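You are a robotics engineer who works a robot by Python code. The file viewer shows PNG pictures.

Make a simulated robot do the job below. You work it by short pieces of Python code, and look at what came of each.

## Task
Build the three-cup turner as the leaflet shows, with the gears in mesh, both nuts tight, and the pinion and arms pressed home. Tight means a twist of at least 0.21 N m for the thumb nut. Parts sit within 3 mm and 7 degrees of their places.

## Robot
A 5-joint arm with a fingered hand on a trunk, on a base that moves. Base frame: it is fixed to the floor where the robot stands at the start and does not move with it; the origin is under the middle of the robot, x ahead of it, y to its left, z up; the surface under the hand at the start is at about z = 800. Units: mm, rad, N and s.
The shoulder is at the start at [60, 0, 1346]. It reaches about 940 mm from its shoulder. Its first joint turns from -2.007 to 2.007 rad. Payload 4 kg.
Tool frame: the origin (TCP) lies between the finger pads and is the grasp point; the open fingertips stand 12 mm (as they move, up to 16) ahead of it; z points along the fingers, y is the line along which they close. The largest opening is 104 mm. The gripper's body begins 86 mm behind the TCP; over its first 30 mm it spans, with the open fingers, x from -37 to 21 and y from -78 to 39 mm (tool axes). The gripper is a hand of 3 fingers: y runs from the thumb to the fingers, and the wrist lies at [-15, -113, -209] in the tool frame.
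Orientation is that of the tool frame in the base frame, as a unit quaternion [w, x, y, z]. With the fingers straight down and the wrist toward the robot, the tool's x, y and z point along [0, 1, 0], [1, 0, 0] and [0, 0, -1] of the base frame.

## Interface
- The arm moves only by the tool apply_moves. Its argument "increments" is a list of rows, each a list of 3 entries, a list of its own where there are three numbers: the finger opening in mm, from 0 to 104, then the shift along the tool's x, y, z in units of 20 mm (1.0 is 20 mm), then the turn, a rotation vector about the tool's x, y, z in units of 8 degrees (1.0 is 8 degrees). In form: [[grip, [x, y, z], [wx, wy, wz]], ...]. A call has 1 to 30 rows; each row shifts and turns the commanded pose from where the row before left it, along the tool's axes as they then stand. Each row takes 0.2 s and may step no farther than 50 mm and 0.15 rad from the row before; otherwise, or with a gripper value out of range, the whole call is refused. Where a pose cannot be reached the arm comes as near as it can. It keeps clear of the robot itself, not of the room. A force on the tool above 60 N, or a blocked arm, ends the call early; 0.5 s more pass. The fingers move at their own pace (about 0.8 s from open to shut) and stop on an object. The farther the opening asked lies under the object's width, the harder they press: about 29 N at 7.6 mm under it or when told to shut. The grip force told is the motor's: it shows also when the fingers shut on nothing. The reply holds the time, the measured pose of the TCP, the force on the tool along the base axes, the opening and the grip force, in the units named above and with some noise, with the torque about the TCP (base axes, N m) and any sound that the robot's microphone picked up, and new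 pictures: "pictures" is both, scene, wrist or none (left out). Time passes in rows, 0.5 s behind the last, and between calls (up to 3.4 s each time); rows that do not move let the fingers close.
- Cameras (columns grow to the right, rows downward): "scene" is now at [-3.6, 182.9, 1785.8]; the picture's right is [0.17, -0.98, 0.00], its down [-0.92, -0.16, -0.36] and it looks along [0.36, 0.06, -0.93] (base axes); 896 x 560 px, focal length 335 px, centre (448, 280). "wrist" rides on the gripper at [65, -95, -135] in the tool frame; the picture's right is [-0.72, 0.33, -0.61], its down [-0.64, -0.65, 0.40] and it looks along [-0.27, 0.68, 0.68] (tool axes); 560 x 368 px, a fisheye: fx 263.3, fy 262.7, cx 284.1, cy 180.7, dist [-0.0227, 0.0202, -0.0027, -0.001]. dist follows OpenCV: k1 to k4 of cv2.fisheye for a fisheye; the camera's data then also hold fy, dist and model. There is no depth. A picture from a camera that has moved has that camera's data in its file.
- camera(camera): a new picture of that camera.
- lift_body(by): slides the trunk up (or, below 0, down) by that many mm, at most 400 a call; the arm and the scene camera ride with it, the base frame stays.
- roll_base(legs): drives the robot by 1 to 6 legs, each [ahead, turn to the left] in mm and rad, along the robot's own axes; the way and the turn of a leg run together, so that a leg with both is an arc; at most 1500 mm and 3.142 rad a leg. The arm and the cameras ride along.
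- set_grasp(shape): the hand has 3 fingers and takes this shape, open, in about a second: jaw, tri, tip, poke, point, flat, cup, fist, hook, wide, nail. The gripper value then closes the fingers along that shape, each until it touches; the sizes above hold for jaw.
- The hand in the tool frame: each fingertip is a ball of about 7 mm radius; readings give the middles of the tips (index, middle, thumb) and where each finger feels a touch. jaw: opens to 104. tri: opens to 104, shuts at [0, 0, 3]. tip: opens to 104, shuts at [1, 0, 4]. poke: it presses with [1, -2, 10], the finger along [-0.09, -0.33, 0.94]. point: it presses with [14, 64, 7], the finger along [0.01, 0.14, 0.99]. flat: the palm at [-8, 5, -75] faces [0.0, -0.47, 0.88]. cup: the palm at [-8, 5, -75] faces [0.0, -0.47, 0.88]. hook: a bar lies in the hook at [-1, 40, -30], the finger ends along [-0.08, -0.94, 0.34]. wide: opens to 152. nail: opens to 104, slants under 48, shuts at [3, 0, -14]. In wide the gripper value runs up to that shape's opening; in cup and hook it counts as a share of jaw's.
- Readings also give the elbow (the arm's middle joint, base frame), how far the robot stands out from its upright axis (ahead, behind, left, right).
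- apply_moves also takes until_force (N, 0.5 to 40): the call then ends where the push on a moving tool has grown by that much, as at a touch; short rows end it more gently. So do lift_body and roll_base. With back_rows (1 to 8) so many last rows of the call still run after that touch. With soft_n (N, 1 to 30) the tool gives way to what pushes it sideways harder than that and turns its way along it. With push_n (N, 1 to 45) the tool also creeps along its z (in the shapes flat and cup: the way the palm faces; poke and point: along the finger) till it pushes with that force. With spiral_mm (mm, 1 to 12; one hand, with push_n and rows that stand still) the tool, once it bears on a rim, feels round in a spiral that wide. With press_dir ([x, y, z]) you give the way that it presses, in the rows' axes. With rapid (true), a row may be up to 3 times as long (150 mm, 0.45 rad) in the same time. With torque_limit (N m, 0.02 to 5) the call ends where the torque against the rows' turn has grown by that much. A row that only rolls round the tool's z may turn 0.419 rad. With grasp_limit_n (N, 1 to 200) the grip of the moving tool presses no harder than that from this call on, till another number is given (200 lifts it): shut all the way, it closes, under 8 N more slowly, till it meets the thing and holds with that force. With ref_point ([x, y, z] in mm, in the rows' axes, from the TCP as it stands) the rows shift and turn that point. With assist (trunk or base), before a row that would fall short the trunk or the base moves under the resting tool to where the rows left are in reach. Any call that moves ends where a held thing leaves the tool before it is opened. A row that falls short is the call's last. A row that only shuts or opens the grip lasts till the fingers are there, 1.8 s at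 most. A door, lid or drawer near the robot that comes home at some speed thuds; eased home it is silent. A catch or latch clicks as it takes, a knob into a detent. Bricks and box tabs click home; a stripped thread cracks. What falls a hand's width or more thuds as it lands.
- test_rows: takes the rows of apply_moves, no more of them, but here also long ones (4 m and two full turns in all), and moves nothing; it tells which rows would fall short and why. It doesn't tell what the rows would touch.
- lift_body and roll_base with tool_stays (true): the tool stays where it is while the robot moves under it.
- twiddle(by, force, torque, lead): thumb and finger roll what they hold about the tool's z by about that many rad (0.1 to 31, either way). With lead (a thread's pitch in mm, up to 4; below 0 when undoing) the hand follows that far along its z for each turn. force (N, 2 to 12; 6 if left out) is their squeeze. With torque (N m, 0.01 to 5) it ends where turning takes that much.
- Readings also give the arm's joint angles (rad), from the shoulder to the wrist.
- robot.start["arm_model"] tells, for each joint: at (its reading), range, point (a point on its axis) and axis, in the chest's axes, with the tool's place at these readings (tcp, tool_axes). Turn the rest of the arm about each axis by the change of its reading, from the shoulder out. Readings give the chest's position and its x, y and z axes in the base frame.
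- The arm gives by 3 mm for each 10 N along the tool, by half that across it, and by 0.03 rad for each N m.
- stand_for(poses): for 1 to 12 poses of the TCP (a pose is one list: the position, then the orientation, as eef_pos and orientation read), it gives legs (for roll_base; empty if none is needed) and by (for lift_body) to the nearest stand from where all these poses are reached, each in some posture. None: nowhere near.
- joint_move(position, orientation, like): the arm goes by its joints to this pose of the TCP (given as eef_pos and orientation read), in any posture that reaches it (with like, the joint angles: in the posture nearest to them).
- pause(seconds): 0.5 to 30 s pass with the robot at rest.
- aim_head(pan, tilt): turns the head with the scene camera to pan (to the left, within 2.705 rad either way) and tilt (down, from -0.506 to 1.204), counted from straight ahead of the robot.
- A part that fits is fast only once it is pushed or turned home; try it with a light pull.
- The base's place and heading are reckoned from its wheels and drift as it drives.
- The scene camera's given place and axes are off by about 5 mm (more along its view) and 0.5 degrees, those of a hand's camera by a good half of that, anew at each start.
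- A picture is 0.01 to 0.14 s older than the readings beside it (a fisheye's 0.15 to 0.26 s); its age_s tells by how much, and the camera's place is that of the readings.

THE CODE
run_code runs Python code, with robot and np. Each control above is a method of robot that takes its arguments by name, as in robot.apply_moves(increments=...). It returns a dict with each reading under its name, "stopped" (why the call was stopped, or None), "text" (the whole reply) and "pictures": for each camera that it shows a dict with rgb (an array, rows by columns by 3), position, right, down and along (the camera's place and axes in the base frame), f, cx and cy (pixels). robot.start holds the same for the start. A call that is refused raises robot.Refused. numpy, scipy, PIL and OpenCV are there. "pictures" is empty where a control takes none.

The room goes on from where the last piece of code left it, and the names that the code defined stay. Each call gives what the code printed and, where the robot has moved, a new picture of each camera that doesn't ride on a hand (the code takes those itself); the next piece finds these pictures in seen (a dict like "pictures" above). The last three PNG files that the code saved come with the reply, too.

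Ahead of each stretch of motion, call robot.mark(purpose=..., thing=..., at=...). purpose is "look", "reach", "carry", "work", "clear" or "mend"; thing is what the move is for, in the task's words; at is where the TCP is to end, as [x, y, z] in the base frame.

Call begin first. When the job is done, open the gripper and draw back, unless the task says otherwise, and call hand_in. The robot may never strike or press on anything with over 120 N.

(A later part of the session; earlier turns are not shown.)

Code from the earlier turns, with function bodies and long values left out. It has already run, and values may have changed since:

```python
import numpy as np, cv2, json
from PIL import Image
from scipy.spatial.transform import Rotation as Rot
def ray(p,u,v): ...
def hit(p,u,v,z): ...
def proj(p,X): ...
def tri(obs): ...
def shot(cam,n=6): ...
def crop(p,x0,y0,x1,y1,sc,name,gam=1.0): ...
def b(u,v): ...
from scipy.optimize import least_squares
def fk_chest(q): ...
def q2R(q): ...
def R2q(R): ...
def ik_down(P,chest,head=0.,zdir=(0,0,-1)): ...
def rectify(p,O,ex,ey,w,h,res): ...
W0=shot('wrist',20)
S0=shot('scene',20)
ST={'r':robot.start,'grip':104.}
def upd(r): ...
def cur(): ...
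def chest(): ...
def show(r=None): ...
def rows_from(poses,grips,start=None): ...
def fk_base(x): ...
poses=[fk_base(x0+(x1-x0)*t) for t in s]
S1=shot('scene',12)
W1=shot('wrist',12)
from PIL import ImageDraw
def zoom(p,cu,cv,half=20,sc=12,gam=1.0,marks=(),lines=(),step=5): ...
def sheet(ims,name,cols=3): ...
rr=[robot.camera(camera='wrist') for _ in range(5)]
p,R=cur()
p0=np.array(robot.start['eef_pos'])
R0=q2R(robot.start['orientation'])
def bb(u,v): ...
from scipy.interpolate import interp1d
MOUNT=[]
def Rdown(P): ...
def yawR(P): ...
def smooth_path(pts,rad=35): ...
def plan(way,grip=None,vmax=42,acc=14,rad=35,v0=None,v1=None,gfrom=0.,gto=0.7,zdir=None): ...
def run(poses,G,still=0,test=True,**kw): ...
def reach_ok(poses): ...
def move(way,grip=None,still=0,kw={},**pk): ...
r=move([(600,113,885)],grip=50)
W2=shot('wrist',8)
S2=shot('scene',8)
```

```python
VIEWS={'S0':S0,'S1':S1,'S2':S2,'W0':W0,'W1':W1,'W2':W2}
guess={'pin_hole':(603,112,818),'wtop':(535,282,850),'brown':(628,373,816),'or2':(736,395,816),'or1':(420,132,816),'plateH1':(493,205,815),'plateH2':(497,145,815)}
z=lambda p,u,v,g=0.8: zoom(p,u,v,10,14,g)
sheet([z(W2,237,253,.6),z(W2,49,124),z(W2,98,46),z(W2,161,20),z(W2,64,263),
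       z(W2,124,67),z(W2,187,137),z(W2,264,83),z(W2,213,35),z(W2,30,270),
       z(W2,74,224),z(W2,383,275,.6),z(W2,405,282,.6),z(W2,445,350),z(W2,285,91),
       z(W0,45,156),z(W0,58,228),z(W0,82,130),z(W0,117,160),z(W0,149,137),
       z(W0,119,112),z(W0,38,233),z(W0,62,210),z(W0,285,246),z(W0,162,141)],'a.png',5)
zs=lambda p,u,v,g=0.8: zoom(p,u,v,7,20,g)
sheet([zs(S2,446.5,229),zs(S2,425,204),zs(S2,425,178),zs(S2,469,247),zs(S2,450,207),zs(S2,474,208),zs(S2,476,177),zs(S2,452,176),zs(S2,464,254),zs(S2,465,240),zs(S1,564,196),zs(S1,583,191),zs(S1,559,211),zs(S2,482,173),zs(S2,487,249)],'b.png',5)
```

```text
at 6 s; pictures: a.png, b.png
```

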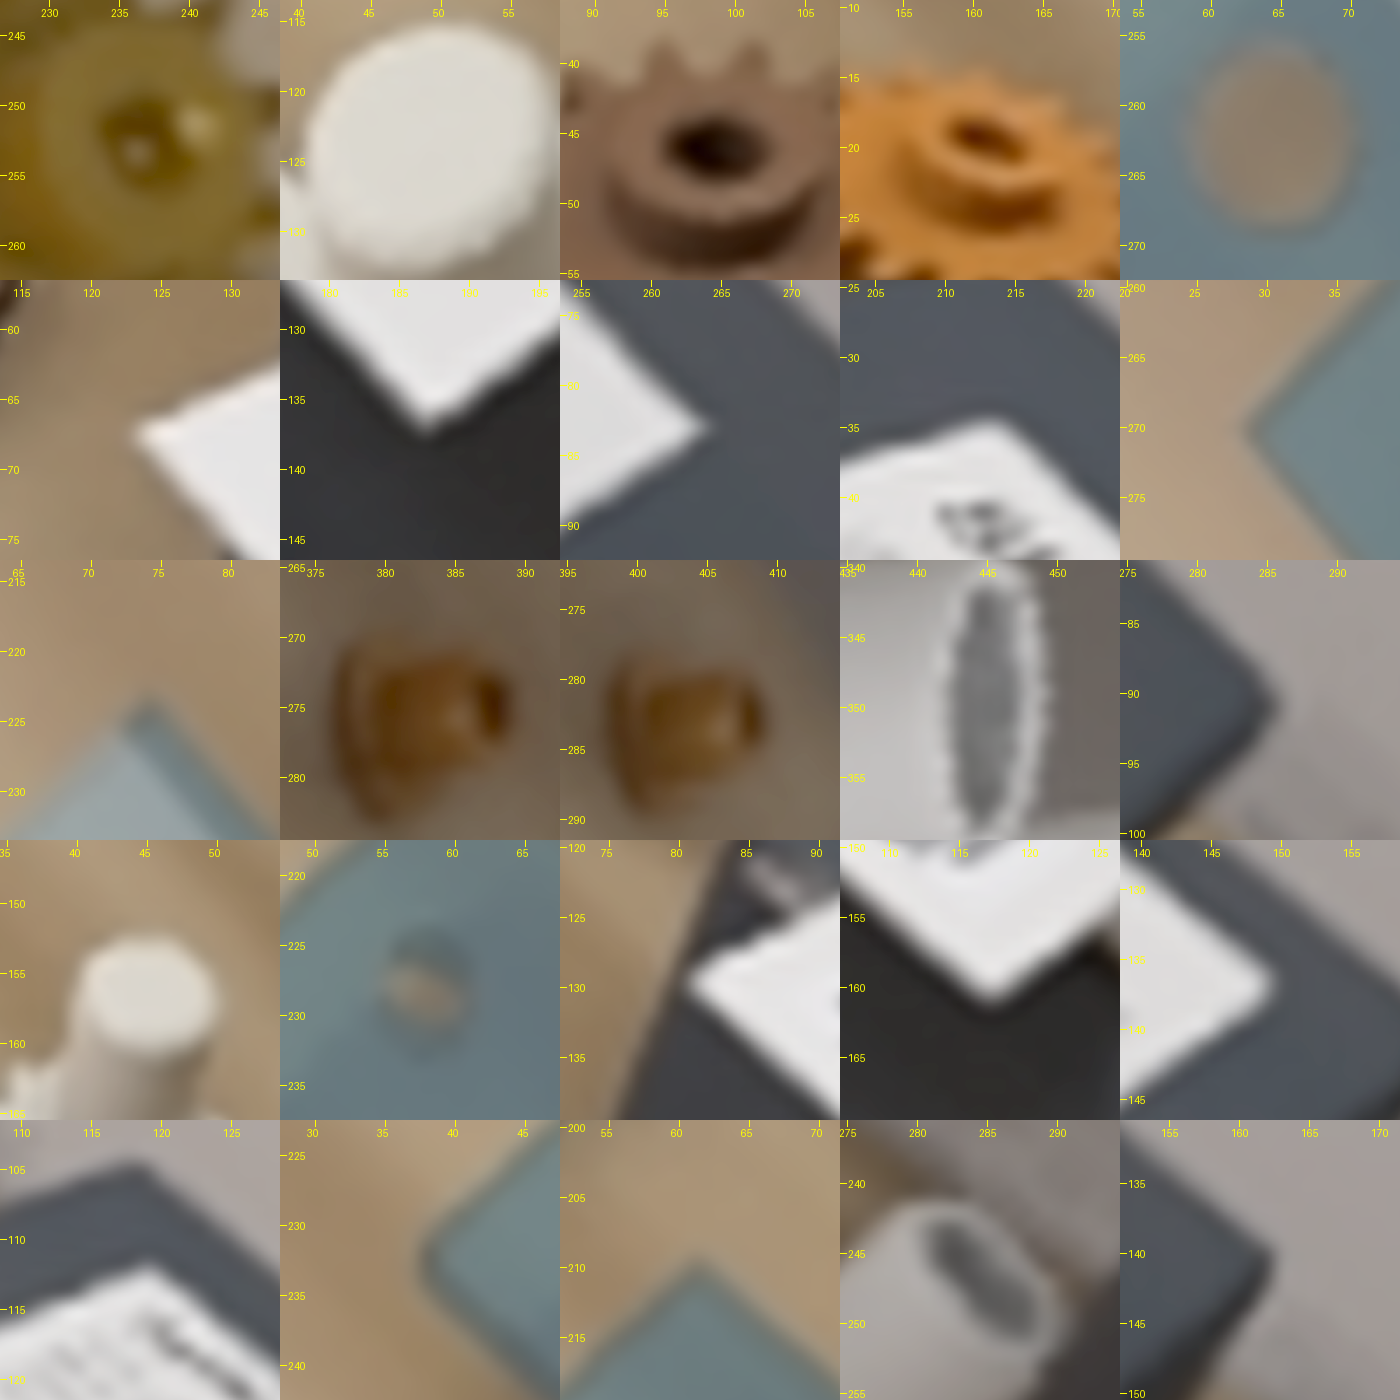

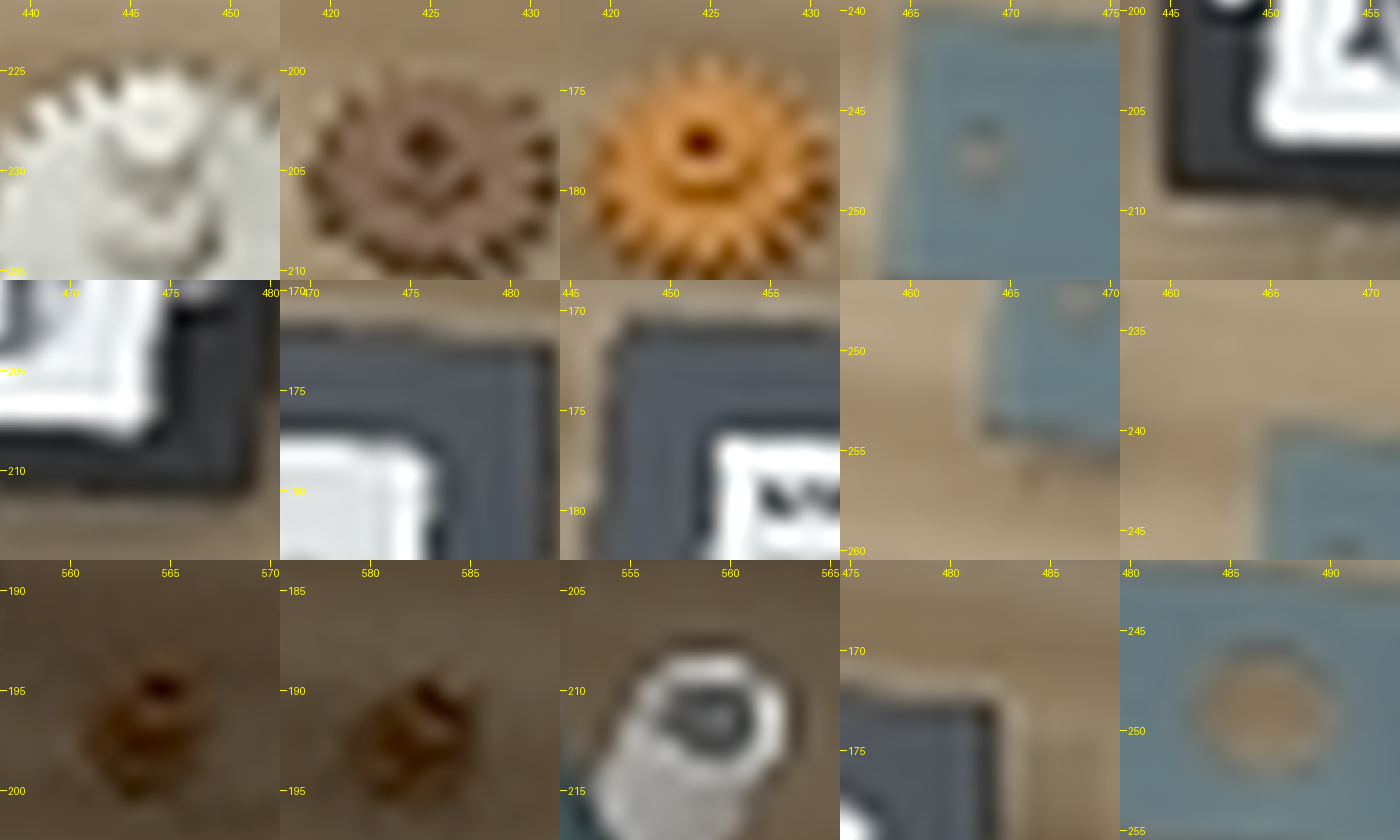

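```python
OBS={
'pinion':{'W2':(237.2,252.6),'W0':(150.6,227.6),'W1':(381.6,316.6),'S0':(500.6,221.2)},
'wtop':{'W2':(49.6,123.8),'W0':(45.3,156.3),'S2':(446.2,227.3)},
'brown':{'W2':(98.6,46),'W0':(51,121.2),'S2':(424.8,203.6)},
'or2':{'W2':(161,19.4),'W0':(81.8,104.7),'S2':(424.6,177.6)},
'or1':{'W1':(311.8,345.8),'W0':(66.4,312.2),'S0':(487,272.2)},
'plateH':{'W2':(64.5,262.1),'W0':(58,228.3),'S2':(468.7,247.3)},
'lNL':{'W2':(122.9,67.5),'W0':(80.5,129.8),'S2':(449.4,206.4)},
'lNR':{'W2':(186.9,137.4),'W0':(117.2,161.2),'S2':(474,208.4)},
'lFR':{'W2':(264.3,83),'W0':(149.7,136.8),'S2':(476,177.6)},
'lFL':{'W2':(213.5,34.3),'W0':(119.2,111.7),'S2':(452.3,176.2)},
'bush1':{'W2':(387.3,274.9),'W0':(262.2,250.6),'S1':(564.5,194.9)},
'bush2':{'W2':(407.8,282.7),'S1':(583.3,190.2)},
'arm1':{'W2':(445,350),'W0':(284.5,247),'S1':(558.9,211.3)},
'SL':{'W1':(198.1,124.3),'S0':(387.1,293.9)},'P1':{'W1':(196.6,184.8),'S0':(408.1,299.2)},'I1':{'W1':(206.6,231.3),'S0':(425.1,300.8)},
'P2':{'W1':(217,281.9),'S0':(442.4,303.4)},'I2':{'W1':(232.3,331.7),'S0':(459.3,305)},'M':{'W1':(174,290.4),'S0':(440.3,317.8)},
}
CAL=np.zeros(12)
def cor(p,cal=None):
    cal=CAL if cal is None else cal
    c=cal[:6] if p.get('model')=='fisheye' else cal[6:12]
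    A=np.array([p['right'],p['down'],p['along']],float).T
    U,_,Vt=np.linalg.svd(A); A=U@Vt
    q=dict(p); q['position']=np.array(p['position'])+A@c[:3]
    B=A@Rot.from_rotvec(np.radians(c[3:6])).as_matrix(); q['right'],q['down'],q['along']=B.T
    return q
PTS={}
def bundle(verbose=True):
    global CAL
    names=[n for n in OBS if len(OBS[n])>1]
    X0=np.array([tri([(cor(VIEWS[v]),*uv) for v,uv in OBS[n].items()])[0] for n in names])
    def f(x):
        cal=x[:12]; X=x[12:].reshape(-1,3); V={v:cor(VIEWS[v],cal) for v in VIEWS}; r=[]
        for n,P in zip(names,X):
            for v,uv in OBS[n].items(): r+=list((proj(V[v],P)-uv)/0.3)
        return np.r_[r,cal/np.array([2,2,2,.3,.3,.3,4,4,6,.5,.5,.5])]
    s=least_squares(f,np.r_[CAL,X0.ravel()],loss='soft_l1',f_scale=2.); CAL=s.x[:12]
    cov=np.linalg.inv(s.jac.T@s.jac); sd=np.sqrt(np.diag(cov))
    print('cal',CAL,'\n sd',sd[:12])
    for k,n in enumerate(names):
        PTS[n]=s.x[12+3*k:15+3*k]
        if verbose: print(n,PTS[n],sd[12+3*k:15+3*k].round(1),{v:np.round(proj(cor(VIEWS[v]),PTS[n])-uv,1).tolist() for v,uv in OBS[n].items()})
bundle()
for m in MOUNT: print(m[0])
```

```text
cal [ -0.84   0.86  -2.98  -0.32   0.71  -0.13   4.16   3.96 -17.35  -0.02
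  -0.07   0.57] 
 sd [1.02 1.82 1.57 0.16 0.14 0.12 3.56 3.57 4.29 0.19 0.19 0.14]
pinion [598.99 104.76 820.36] [1.4 1.5 1.9] {'W2': [0.2, -0.1], 'W0': [-0.3, -0.0], 'W1': [0.0, 0.5], 'S0': [-0.3, 0.2]}
wtop [532.46 277.09 848.17] [1.3 1.8 1.7] {'W2': [-0.0, -0.1], 'W0': [-0.1, 0.2], 'S2': [0.2, -0.2]}
brown [631.76 369.76 813.16] [1.8 2.4 2.2] {'W2': [0.1, -0.2], 'W0': [-0.1, 0.2], 'S2': [0.1, 0.1]}
or2 [740.95 391.35 813.  ] [2.5 2.8 2.7] {'W2': [-0.1, -0.1], 'W0': [0.0, 0.2], 'S2': [0.1, -0.2]}
or1 [411.39 125.45 816.41] [1.2 1.3 2. ] {'W1': [-0.2, 0.2], 'W0': [-0.1, -0.1], 'S0': [0.3, -0.4]}
plateH [487.19 196.05 819.09] [1.  1.5 1.5] {'W2': [0.1, 0.1], 'W0': [-0.2, -0.1], 'S2': [-0.0, -0.2]}
lNL [597.01 277.25 873.57] [1.6 2.1 2.1] {'W2': [0.0, 0.2], 'W0': [-0.2, -0.3], 'S2': [0.2, -0.5]}
lNR [601.5  199.24 874.74] [1.7 1.7 2.2] {'W2': [-0.1, 0.2], 'W0': [0.1, -0.1], 'S2': [-0.4, -0.6]}
lFR [719.23 207.49 876.33] [2.8 1.9 2.6] {'W2': [-0.2, -0.1], 'W0': [0.5, 0.1], 'S2': [0.0, 0.0]}
lFL [714.15 286.12 875.06] [2.6 2.3 2.5] {'W2': [-0.0, -0.2], 'W0': [-0.1, 0.3], 'S2': [0.3, -0.2]}
bush1 [ 740.03 -103.33  819.39] [2.1 1.8 2.2] {'W2': [-0.1, -0.1], 'W0': [0.3, 0.0], 'S1': [-0.2, 0.3]}
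bush2 [ 770.19 -168.06  819.46] [2.4 2.3 2.5] {'W2': [0.0, -0.1], 'S1': [0.1, 0.3]}
arm1 [584.59 -53.05 943.31] [1.4 1.5 1.7] {'W2': [-0.3, 0.0], 'W0': [0.6, -0.2], 'S1': [-0.4, -0.0]}
SL [264.41 406.8  882.  ] [1.9 2.7 3.3] {'W1': [0.2, 0.1], 'S0': [-0.3, 1.0]}
P1 [269.7  348.81 852.66] [2.1 2.4 4.5] {'W1': [0.1, 0.0], 'S0': [-0.1, 0.2]}
I1 [273.2  297.03 854.76] [2.8 2.  6.2] {'W1': [-0.0, -0.1], 'S0': [0.2, -0.1]}
P2 [269.94 244.53 865.27] [2.9 1.4 6.3] {'W1': [0.0, -0.0], 'S0': [0.1, 0.1]}
I2 [270.86 195.25 872.38] [2.  1.5 4. ] {'W1': [0.0, -0.0], 'S0': [0.0, 0.1]}
M [221.23 241.98 883.77] [ 4.1  1.4 14.2] {'W1': [0.1, -0.0], 'S0': [0.0, 0.2]}
[  65.86  -96.31 -134.54]
at 6 s; pictures: none, as the robot has not moved
```

```python
def circ(p,C,r,col='lime',R=np.eye(3),n=48):
    t=np.linspace(0,2*np.pi,n+1); X=np.array(C,float)+r*(np.c_[np.cos(t),np.sin(t),0*t]@R.T)
    return ([tuple(q) for q in proj(p,X)],col)
def ball(p,C,r,col='cyan'):
    d=np.array(C)-p['position']; d/=np.linalg.norm(d); a=np.cross(d,[0.3,0.5,1]); a/=np.linalg.norm(a)
    return circ(p,C,r,col,np.c_[a,np.cross(d,a),d])
def tcp_of(p):
    # TCP pose that goes with the (uncorrected) wrist picture
    mp=np.mean([m[0] for m in MOUNT],0); mR=np.mean([m[1] for m in MOUNT],0); U,_,Vt=np.linalg.svd(mR); mR=U@Vt
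    A=np.array([p['right'],p['down'],p['along']],float).T; U,_,Vt=np.linalg.svd(A); R=U@Vt@mR.T
    return np.array(p['position'])-R@mp,R
def tips(p,ft):
    P,R=tcp_of(p); return [ball(cor(p),P+R@np.array(t),7) for t in ft]
X=PTS['pinion']; w=cor(W2)
L=[circ(w,X,3),circ(w,X,8),circ(w,X-[0,0,10],8,'red'),circ(w,X-[0,0,10],17.5,'red'),circ(w,X-[0,0,20],17.5,'white')]
sheet([zoom(W2,232,255,25,14,0.6,lines=L),zoom(W2,232,255,25,14,0.6),zoom(W2,290,197,25,14,0.6,lines=tips(W2,ST['r']['fingertips'])),zoom(W2,262,268,25,14,0.6,lines=tips(W2,ST['r']['fingertips']))],'a.png',2)
```

```text
at 6 s; pictures: a.png
```

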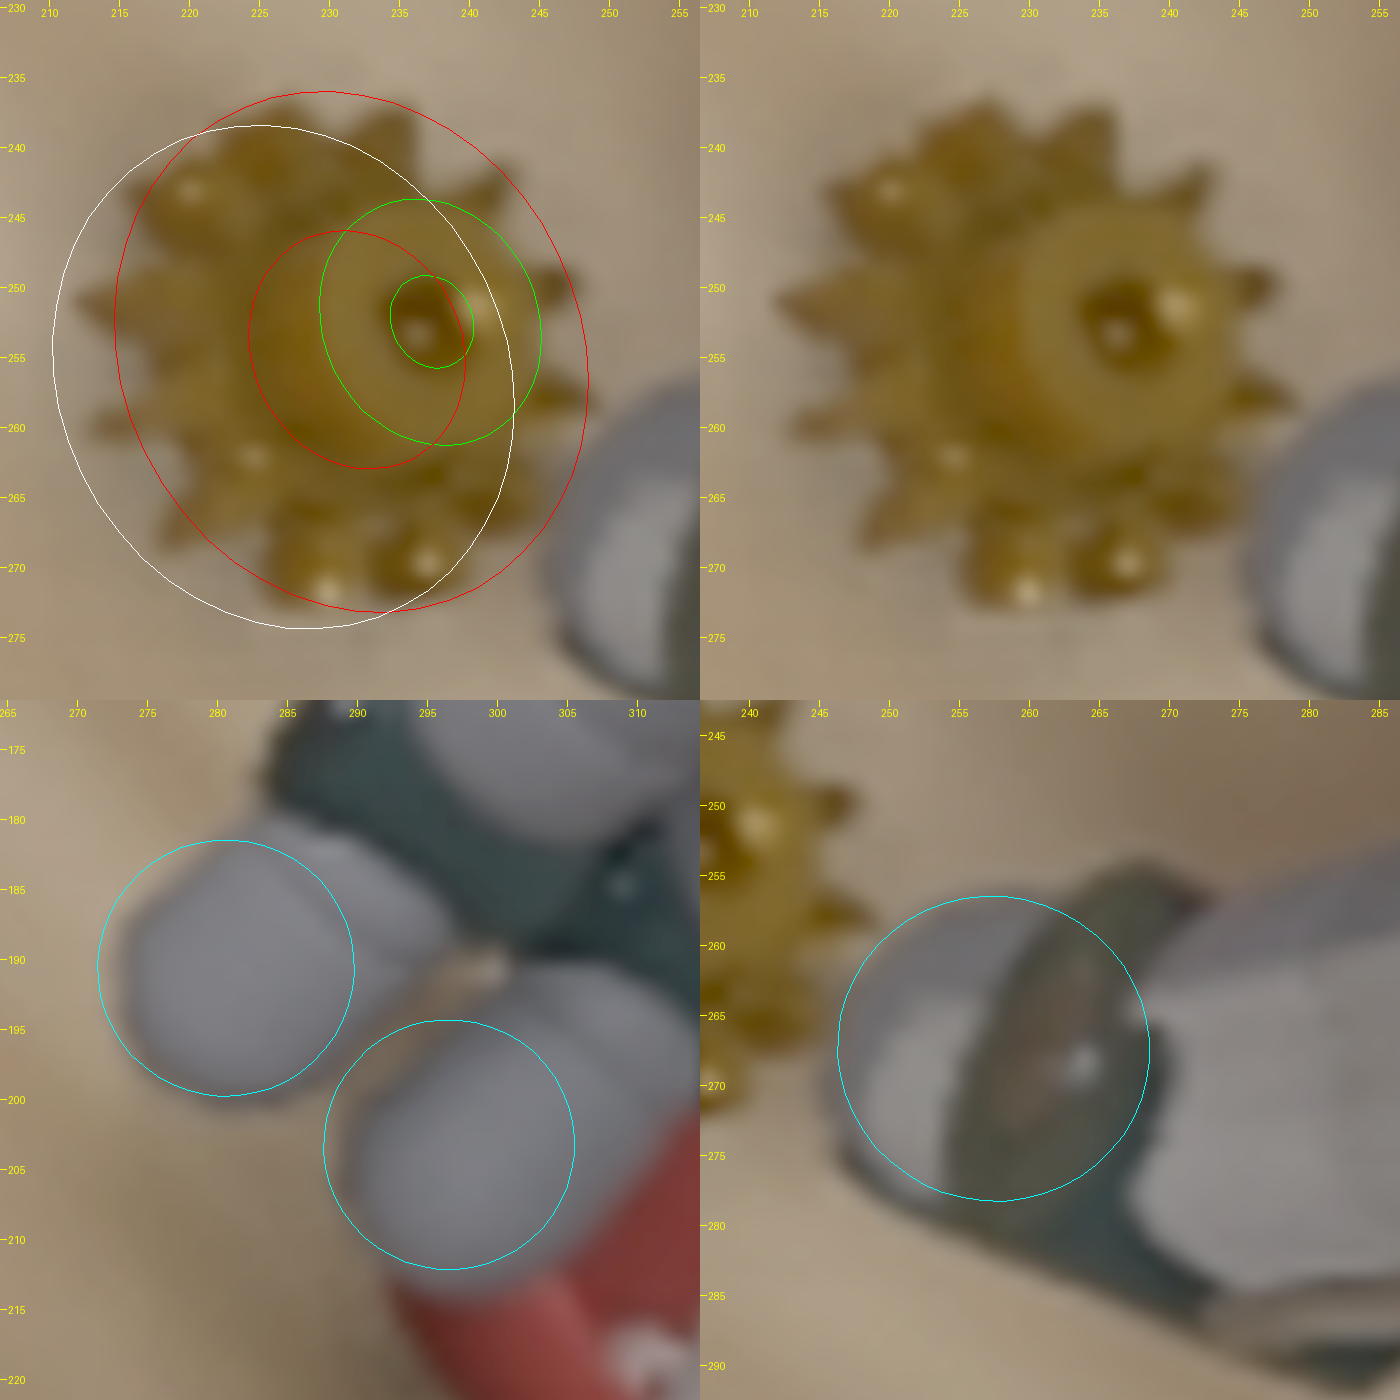

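```python
ST['off']=15.0
def tcp_now():
    return tcp_of(robot.camera(camera='wrist')['pictures']['wrist'])
def tiltR(z):
    a=np.cross([0,0,-1.],z); return Rot.from_rotvec(a).as_matrix()
def sync(tilt=True):
    P,R=tcp_now(); ST['cmd']=(P,(tiltR(R[:,2]) if tilt else np.eye(3))@yawR(P)); return P,R
MOUNT.append((R0.T@(W0['position']-p0),R0.T@np.array([W0['right'],W0['down'],W0['along']]).T))
print(sync(False))
X=PTS['pinion']
r=move([(X[0],X[1],860),(X[0],X[1],824)],grip=27,vmax=25,acc=10); print(r['fingertips'])
W3=shot('wrist',8); VIEWS['W3']=W3; print(tcp_of(W3))
w=cor(W3)
L=[circ(w,X,3),circ(w,X,8),circ(w,X-[0,0,10],17.5,'red')]
sheet([zoom(W3,275,222,45,12,0.6,lines=L+tips(W3,r['fingertips']))],'a.png',2); crop(W3,0,0,560,368,3,'b.png',0.85)
```

```text
(array([599.18, 111.65, 884.85]), array([[-0.17,  0.99, -0.  ],
       [ 0.99,  0.17,  0.  ],
       [ 0.  , -0.  , -1.  ]]))
t 7.8 stop None | pos [600.5, 106.2, 824.5] z [-0.002, 0.001, -1.0] yaw 9.5 | F [-0.1, 0.3, 0.0] T [-0.02, 0.01, 0.0] | open 28.2 gf 0.1 | chest [-0.5, 1.0, 1345.2]
[[7.9, 19.1, 3.2], [-8.3, 21.2, 2.5], [-0.3, -19.9, 2.6]]
(array([600.18, 105.69, 823.8 ]), array([[-0.16,  0.99,  0.  ],
       [ 0.99,  0.16,  0.  ],
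       [ 0.  ,  0.  , -1.  ]]))
at 8 s; pictures: scene, a.png, b.png
```

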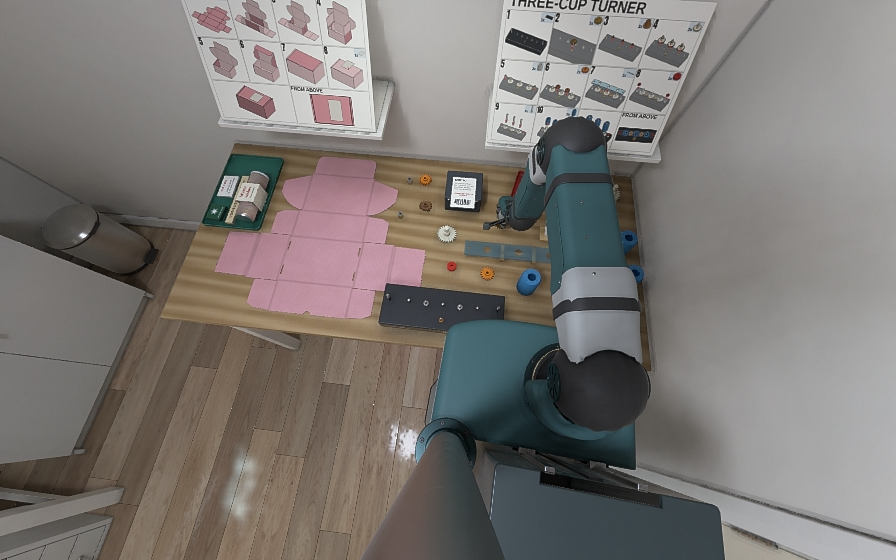

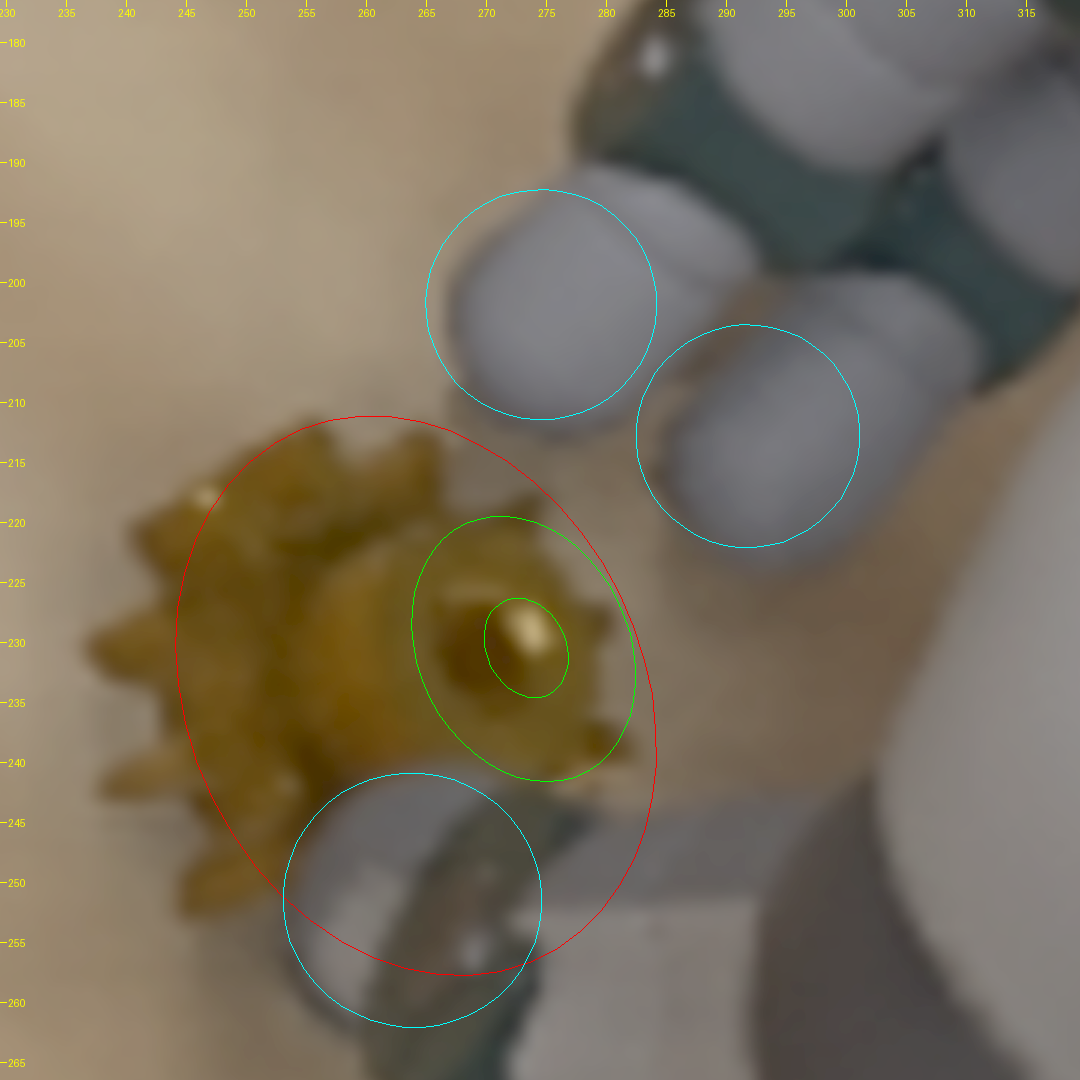

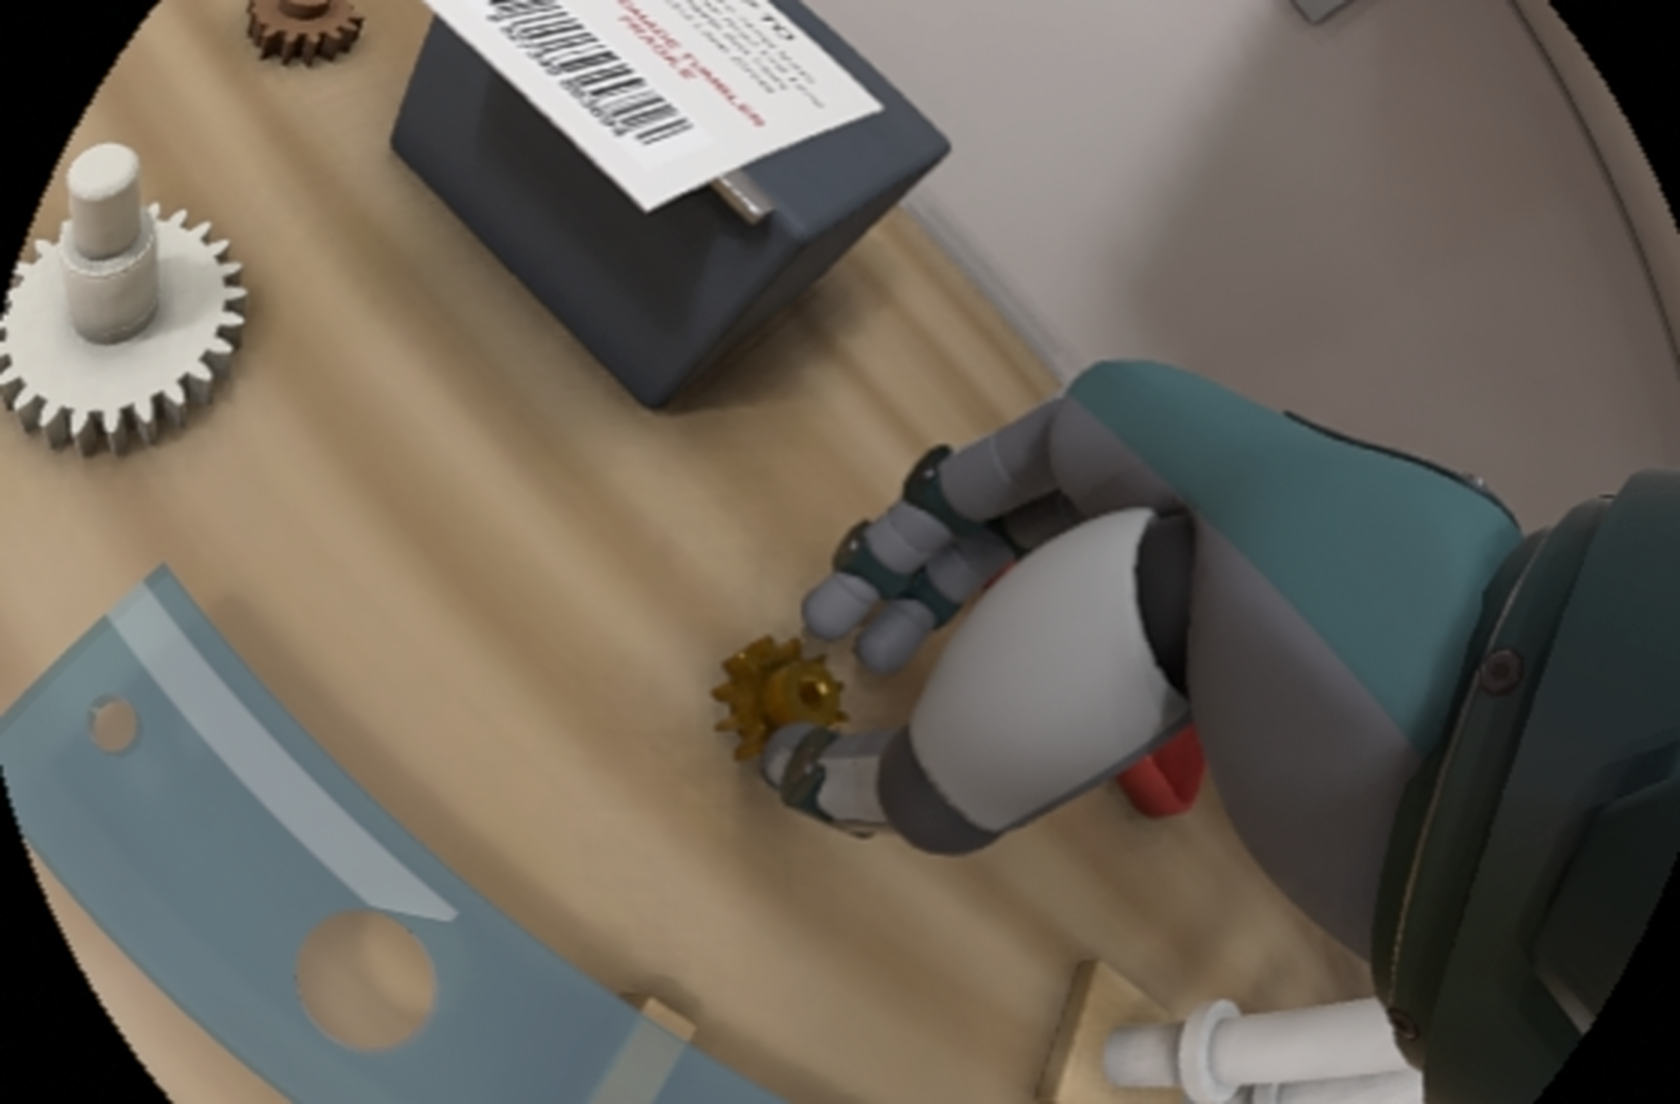

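```python
sheet([z(W3,271,230,.5),z(W3,34,57),z(W3,37,241),z(W3,215,70),z(W3,294,35),z(W3,54,188),z(W3,316,48),z(W3,218,135),z(W2,199,173),z(W0,122,190)],'a.png',5)
for m in MOUNT: print(m[0],np.degrees(Rot.from_matrix(m[1]@MOUNT[0][1].T).as_rotvec()))
```

```text
[  65.86  -96.31 -134.54] [-0.  0. -0.]
[  65.37  -95.28 -135.53] [-0.07  0.01  0.02]
[  65.41  -96.64 -133.58] [-0.25 -0.04  0.23]
at 8 s; pictures: a.png
```

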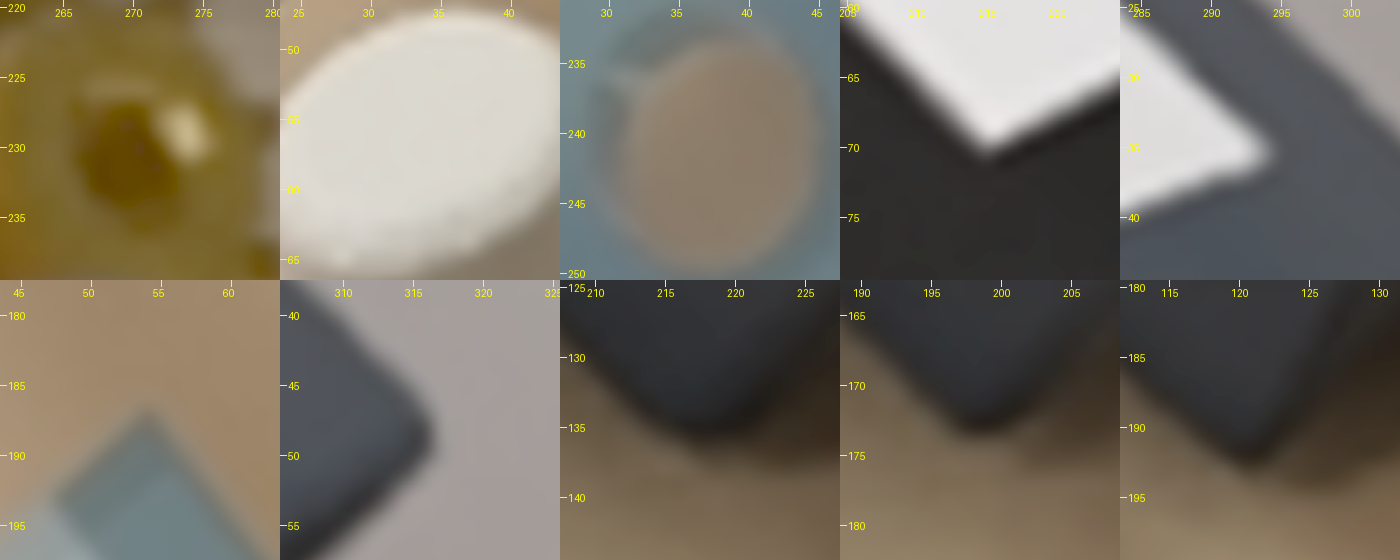

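```python
for n,uv in {'pinion':(270.4,230.7),'wtop':(34.2,56.3),'plateH':(37.2,240.3),'lNR':(215.1,70.8),'lFR':(294.6,35.5)}.items(): OBS[n]['W3']=uv
TIPOBS=[('W2',(7.6,32.0,4.4),(282,191.6)),('W2',(-8.9,32.3,3.6),(298.2,204.7)),('W3',(7.9,19.1,3.2),(276.2,202.9)),('W3',(-8.3,21.2,2.5),(293.9,214.8))]
DV={}
def bundle(verbose=True,vs=(0.25,0.03),only=None):
    global CAL
    names=[n for n in OBS if len(OBS[n])>1]
    used=sorted({v for n in names for v in OBS[n]}); wv=[v for v in used if v[0]=='W']
    X0=np.array([tri([(cor(VIEWS[v]),*uv) for v,uv in OBS[n].items()])[0] for n in names]); k0=12+6*len(wv)
    T=[(v,tcp_of(VIEWS[v])[0]+tcp_of(VIEWS[v])[1]@np.array(t),np.array(uv)) for v,t,uv in TIPOBS]
    def views(x):
        V={}
        for v in used:
            c=x[:12].copy()
            if v in wv: i=wv.index(v); c[:6]+=x[12+6*i:18+6*i]
            V[v]=cor(VIEWS[v],c)
        return V
    byv={v:(np.array([k for k,n in enumerate(names) if v in OBS[n]]),np.array([OBS[n][v] for n in names if v in OBS[n]])) for v in used}
    def f(x):
        X=x[k0:].reshape(-1,3); V=views(x); r=[]
        for v in used: r.append(((proj(V[v],X[byv[v][0]])-byv[v][1])/0.3).ravel())
        for v,P,uv in T: r.append((proj(cor(VIEWS[v],x[:12]),P)-uv)/0.8)
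        return np.r_[np.concatenate(r),x[:12]/np.array([2,2,3,.4,.4,.4,5,5,10,.5,.5,.5]),x[12:k0]/np.tile([vs[0]]*3+[vs[1]]*3,len(wv))]
    s=least_squares(f,np.r_[CAL,np.zeros(6*len(wv)),X0.ravel()],loss='soft_l1',f_scale=2.); CAL=s.x[:12]
    sd=np.sqrt(np.diag(np.linalg.inv(s.jac.T@s.jac))); V=views(s.x)
    print('cal',CAL,'\n sd',sd[:12],'cost',round(s.cost,1),'dof',len(s.fun)-len(s.x))
    for i,v in enumerate(wv): DV[v]=s.x[12+6*i:18+6*i]
    for k,n in enumerate(names):
        PTS[n]=s.x[k0+3*k:k0+3+3*k]
        if verbose and (only is None or n in only): print(n,PTS[n],sd[k0+3*k:k0+3+3*k].round(1),{v:np.round(proj(V[v],PTS[n])-uv,1).tolist() for v,uv in OBS[n].items()})
    if verbose: print('tips',[np.round(proj(cor(VIEWS[v]),P)-uv,1).tolist() for v,P,uv in T])
bundle(); print(DV)
```

```text
cal [ -0.67  -0.18  -2.63  -0.36   0.2   -0.31   6.47   1.37 -17.2   -0.24
  -0.28   0.3 ] 
 sd [0.48 0.51 1.46 0.15 0.12 0.09 4.05 3.68 2.7  0.19 0.22 0.11] cost 47.8 dof 63
pinion [598.18 107.27 818.7 ] [1.4 0.6 1.6] {'W2': [0.4, -0.2], 'W0': [-0.3, 0.0], 'W1': [0.3, 0.3], 'S0': [-0.2, 0.2], 'W3': [-0.2, 0.1]}
wtop [530.33 279.73 846.86] [1.2 0.8 1.2] {'W2': [-0.3, 0.2], 'W0': [-0.3, 0.3], 'S2': [0.1, -0.1], 'W3': [0.3, -0.3]}
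brown [629.02 372.87 811.83] [1.7 1.4 1.8] {'W2': [0.0, -0.1], 'W0': [-0.0, 0.1], 'S2': [0.0, 0.1]}
or2 [738.09 395.09 810.99] [2.4 1.7 2.3] {'W2': [-0.1, -0.1], 'W0': [0.1, 0.2], 'S2': [0.0, -0.2]}
or1 [410.12 126.91 815.78] [1.3 0.5 1.8] {'W1': [-0.2, 0.2], 'W0': [-0.1, -0.1], 'S0': [0.4, -0.4]}
plateH [485.38 198.07 818.52] [1.  0.5 1.2] {'W2': [0.0, 0.1], 'W0': [-0.3, -0.1], 'S2': [0.0, -0.2], 'W3': [0.1, -0.0]}
lNL [595.48 280.14 872.16] [1.6 1.  1.6] {'W2': [-0.0, 0.2], 'W0': [-0.2, -0.3], 'S2': [0.1, -0.6]}
lNR [599.88 201.78 873.92] [1.5 0.6 1.4] {'W2': [-0.2, 0.1], 'W0': [0.2, -0.2], 'S2': [-0.3, -0.6], 'W3': [0.0, 0.1]}
lFR [715.76 210.79 875.68] [2.4 0.7 1.7] {'W2': [-0.5, -0.4], 'W0': [0.4, -0.2], 'S2': [-0.0, 0.3], 'W3': [0.2, 0.4]}
lFL [712.44 289.53 873.07] [2.6 1.3 2. ] {'W2': [-0.1, -0.2], 'W0': [-0.1, 0.3], 'S2': [0.3, -0.2]}
bush1 [740.37 -99.89 816.53] [1.9 1.5 1.9] {'W2': [0.0, -0.2], 'W0': [0.1, 0.1], 'S1': [-0.1, 0.3]}
bush2 [ 771.08 -164.59  815.94] [2.3 2.1 2.2] {'W2': [0.1, -0.2], 'S1': [0.1, 0.4]}
arm1 [585.29 -50.56 941.8 ] [1.4 1.  1.1] {'W2': [-0.2, 0.0], 'W0': [0.4, -0.1], 'S1': [-0.3, -0.1]}
SL [262.71 407.87 880.65] [1.7 2.1 3.1] {'W1': [0.2, 0.1], 'S0': [-0.3, 0.9]}
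P1 [268.06 349.68 851.42] [2.1 1.8 4.4] {'W1': [0.0, 0.0], 'S0': [-0.1, 0.1]}
I1 [271.42 297.62 854.59] [2.9 1.4 6.3] {'W1': [-0.1, -0.1], 'S0': [0.3, -0.1]}
P2 [268.04 245.21 866.31] [2.9 0.5 6.3] {'W1': [0.0, -0.0], 'S0': [0.1, 0.1]}
I2 [269.57 196.11 872.79] [2.1 0.8 4. ] {'W1': [0.0, -0.0], 'S0': [0.0, 0.0]}
M [219.81 242.49 884.82] [ 3.9  0.5 13.8] {'W1': [0.0, -0.0], 'S0': [0.0, 0.1]}
tips [[-0.2, 0.3], [-0.4, -0.1], [0.4, 0.3], [-0.1, -0.7]]
{'W0': array([ 0.02, -0.13, -0.18,  0.  ,  0.  ,  0.  ]), 'W1': array([ 0.15,  0.08, -0.02, -0.02,  0.02,  0.01]), 'W2': array([-1.4 ,  0.06, -0.24,  0.03, -0.04, -0.04]), 'W3': array([ 0.42,  0.  ,  0.56, -0.02,  0.02,  0.03])}
at 8 s; pictures: none, as the robot has not moved
```

```python
P,R=sync(False)
X=hit(cor(W3),270.4,230.7,818.3); print(X,R.T@(X-P))
tgt=np.array([X[0],X[1],819.8])
r=move([tgt],grip=24,vmax=4,acc=3,kw=dict(pictures='none'))
r=run([ST['cmd']],[6.],still=1,grasp_limit_n=15); print(r['text'])
W4=shot('wrist',8); VIEWS['W4']=W4; print(tcp_of(W4)[0])
sheet([zoom(W4,275,222,45,12,0.6,lines=tips(W4,r['fingertips']))],'a.png',2)
```

```text
[598.18 107.43 818.3 ] [ 2.04 -1.69  5.5 ]
t 8.8 stop None | pos [597.0, 107.7, 820.5] z [-0.0, 0.003, -1.0] yaw 9.7 | F [0.0, -0.4, 0.4] T [0.0, -0.03, 0.0] | open 23.8 gf 0.1 | chest [-0.5, 1.1, 1345.2]
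t 9.9 stop None | pos [597.6, 108.7, 821.5] z [0.001, 0.004, -1.0] yaw 9.7 | F [-0.1, 0.6, 2.1] T [0.0, -0.04, 0.02] | open 14.1 gf 5.1 | chest [-0.7, 1.1, 1345.2]
clock: 9.9
eef_pos: [597.6, 108.7, 821.5]
orientation: [-0.001, 0.645, 0.764, 0.002]
contact_force: [-0.1, 0.6, 2.1]
mean force: [0.32, -0.09, 0.72]
ft_torque: [0.0, -0.04, 0.02]
opening: 14.1
gripper_force: 5.1
shape: tri
fingertips: [[10.1, 15.4, 3.7], [-9.3, 15.5, 3.5], [-0.3, -13.8, 3.2]]
touch: [[6.0, 15.7, 11.0], [-10.1, 13.6, 12.3], [-4.0, -14.0, 9.5]]
joint angles: [-0.171, 1.379, 0.0, 1.599, 0.0, -0.483, 0.007]
elbow: [394.0, 58.1, 1371.7]
joints allow a turn about the tool's z of: [0.0, 0.0]
trunk travel left (down, up): [-859.0, 131.0]
robot x, y, heading: [0.2, -3.4, -0.002]
stands out: [655.0, 286.0, 326.0, 326.0]
chest position: [-0.7, 1.1, 1345.2]
chest axes: [[1.0, 0.0, 0.0001], [0.0, 1.0, -0.0002], [-0.0001, 0.0002, 1.0]]
head pan, tilt: [0.173, 1.201]
[598.56 106.69 820.98]
at 10 s; pictures: scene, a.png
```

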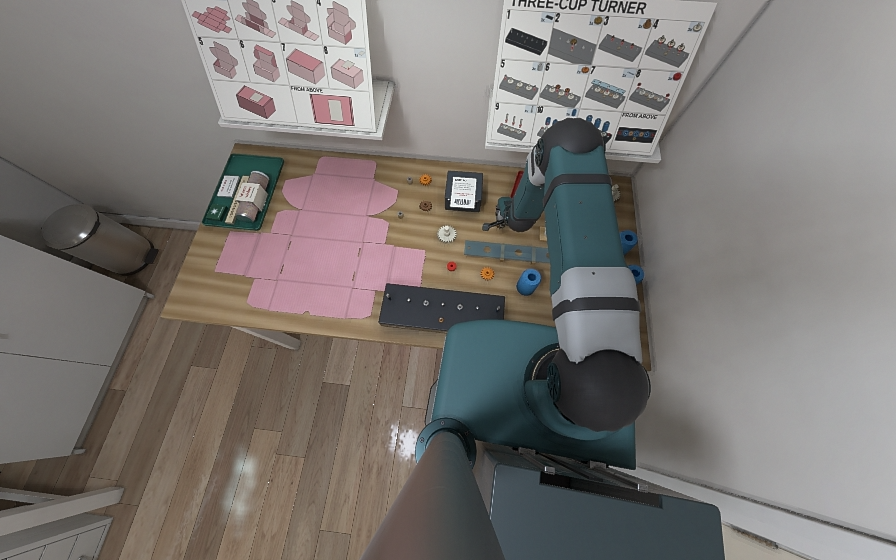

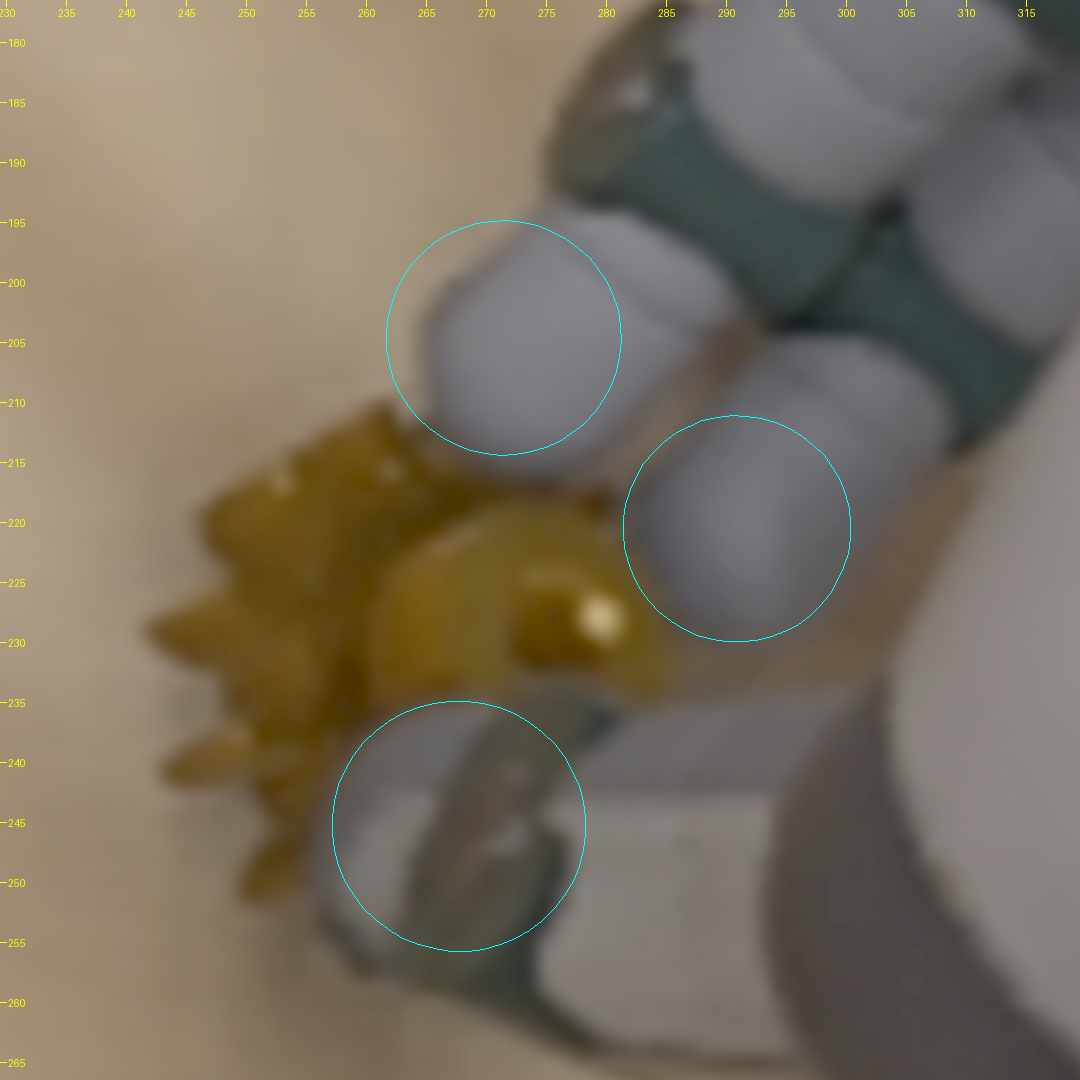

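```python
def fing(r=None):
    r=r or ST['r']; print('tips',r['fingertips'],'touch',r.get('touch'),'meanF',r.get('mean force'))
P,R=ST['cmd']; P=P+[0,0,1.2]
r=run([(P,R)],[0.],still=3,grasp_limit_n=15); fing()
W4=shot('wrist',8); VIEWS['W4']=W4; print(tcp_of(W4)[0])
sheet([zoom(W4,275,222,45,12,0.6,lines=tips(W4,r['fingertips']))],'a.png',2)
```

```text
t 10.9 stop None | pos [597.6, 108.8, 821.3] z [-0.0, 0.003, -1.0] yaw 9.7 | F [-0.8, 0.4, 0.3] T [0.01, -0.03, 0.01] | open 16.1 gf 5.2 | chest [-0.6, 1.1, 1345.2]
tips [[7.5, 15.4, 3.9], [-8.6, 14.4, 4.0], [0.3, -14.8, 3.1]] touch [[5.3, 15.9, 11.2], [-12.1, 13.1, 11.7], [-2.8, -14.0, 10.0]] meanF [0.26, -0.04, 0.38]
[598.36 107.21 820.96]
at 11 s; pictures: scene, a.png
```

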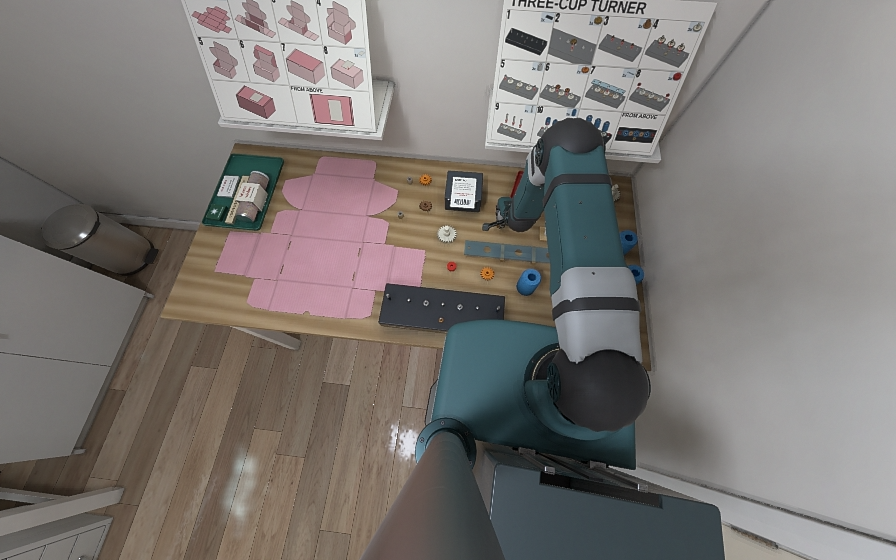

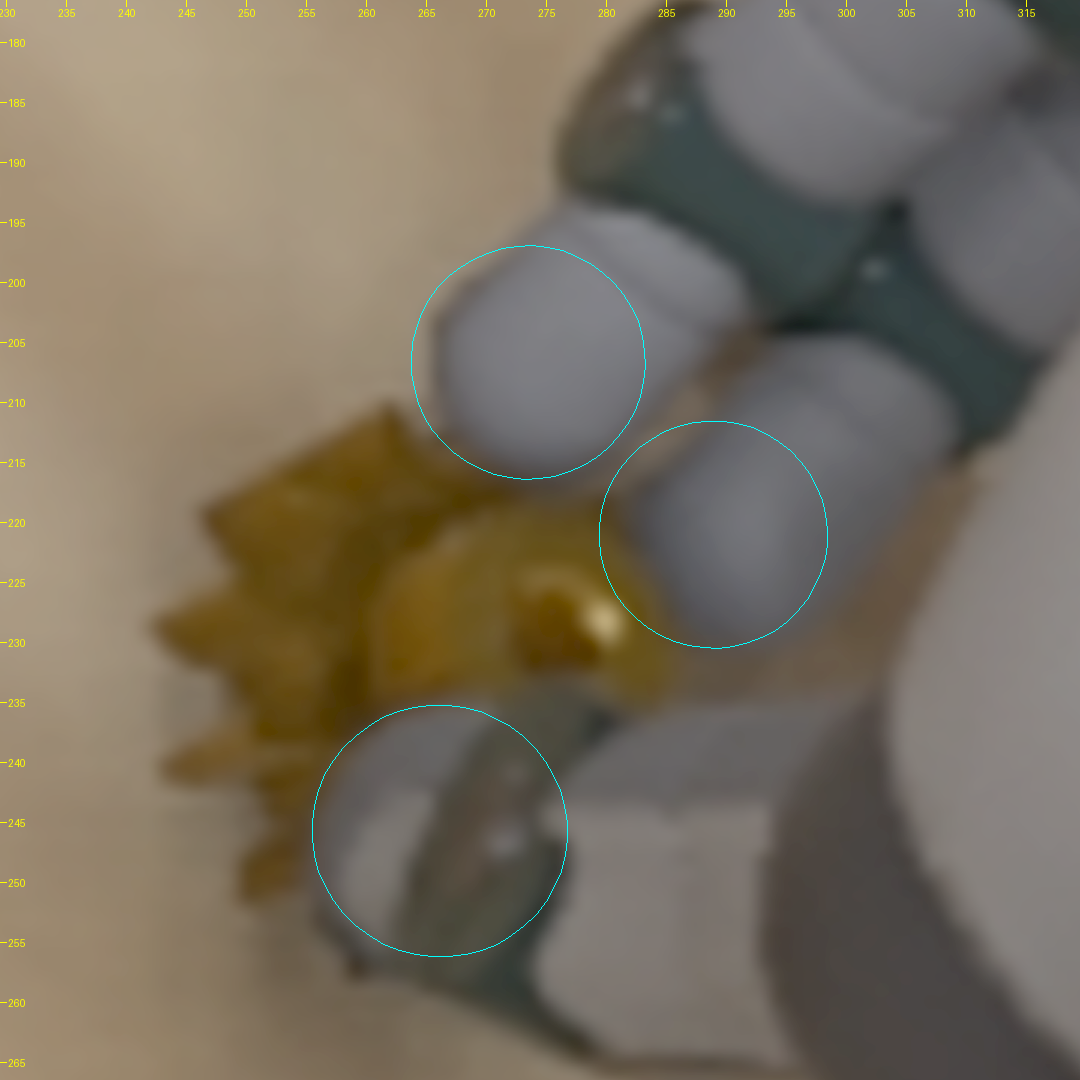

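```python
robot.mark(purpose='carry',thing='pinion',at=[228,245,870])
P,R=ST['cmd']
r=run([(P+[0,0,1.],R),(P+[0,0,2.],R)],[0.,0.],still=2); fing()
W5=shot('wrist',8); VIEWS['W5']=W5; print(tcp_of(W5)[0])
sheet([zoom(W4,275,222,40,9,0.6),zoom(W5,275,222,40,9,0.6)],'a.png',2)
```

```text
t 12.2 stop None | pos [598.2, 108.3, 822.7] z [-0.0, 0.003, -1.0] yaw 9.7 | F [-0.3, -0.3, 1.5] T [0.0, 0.05, -0.02] | open 13.4 gf 9.7 | chest [-0.6, 1.0, 1345.2]
tips [[8.9, 12.1, 3.3], [-8.3, 11.5, 2.9], [-0.5, -8.5, 2.0]] touch [[5.0, 8.0, 5.0], [-3.8, 8.5, 6.1], [1.3, -4.6, 5.8]] meanF [-0.09, -0.22, 0.2]
[598.37 109.38 824.32]
at 12 s; pictures: scene, a.png
```

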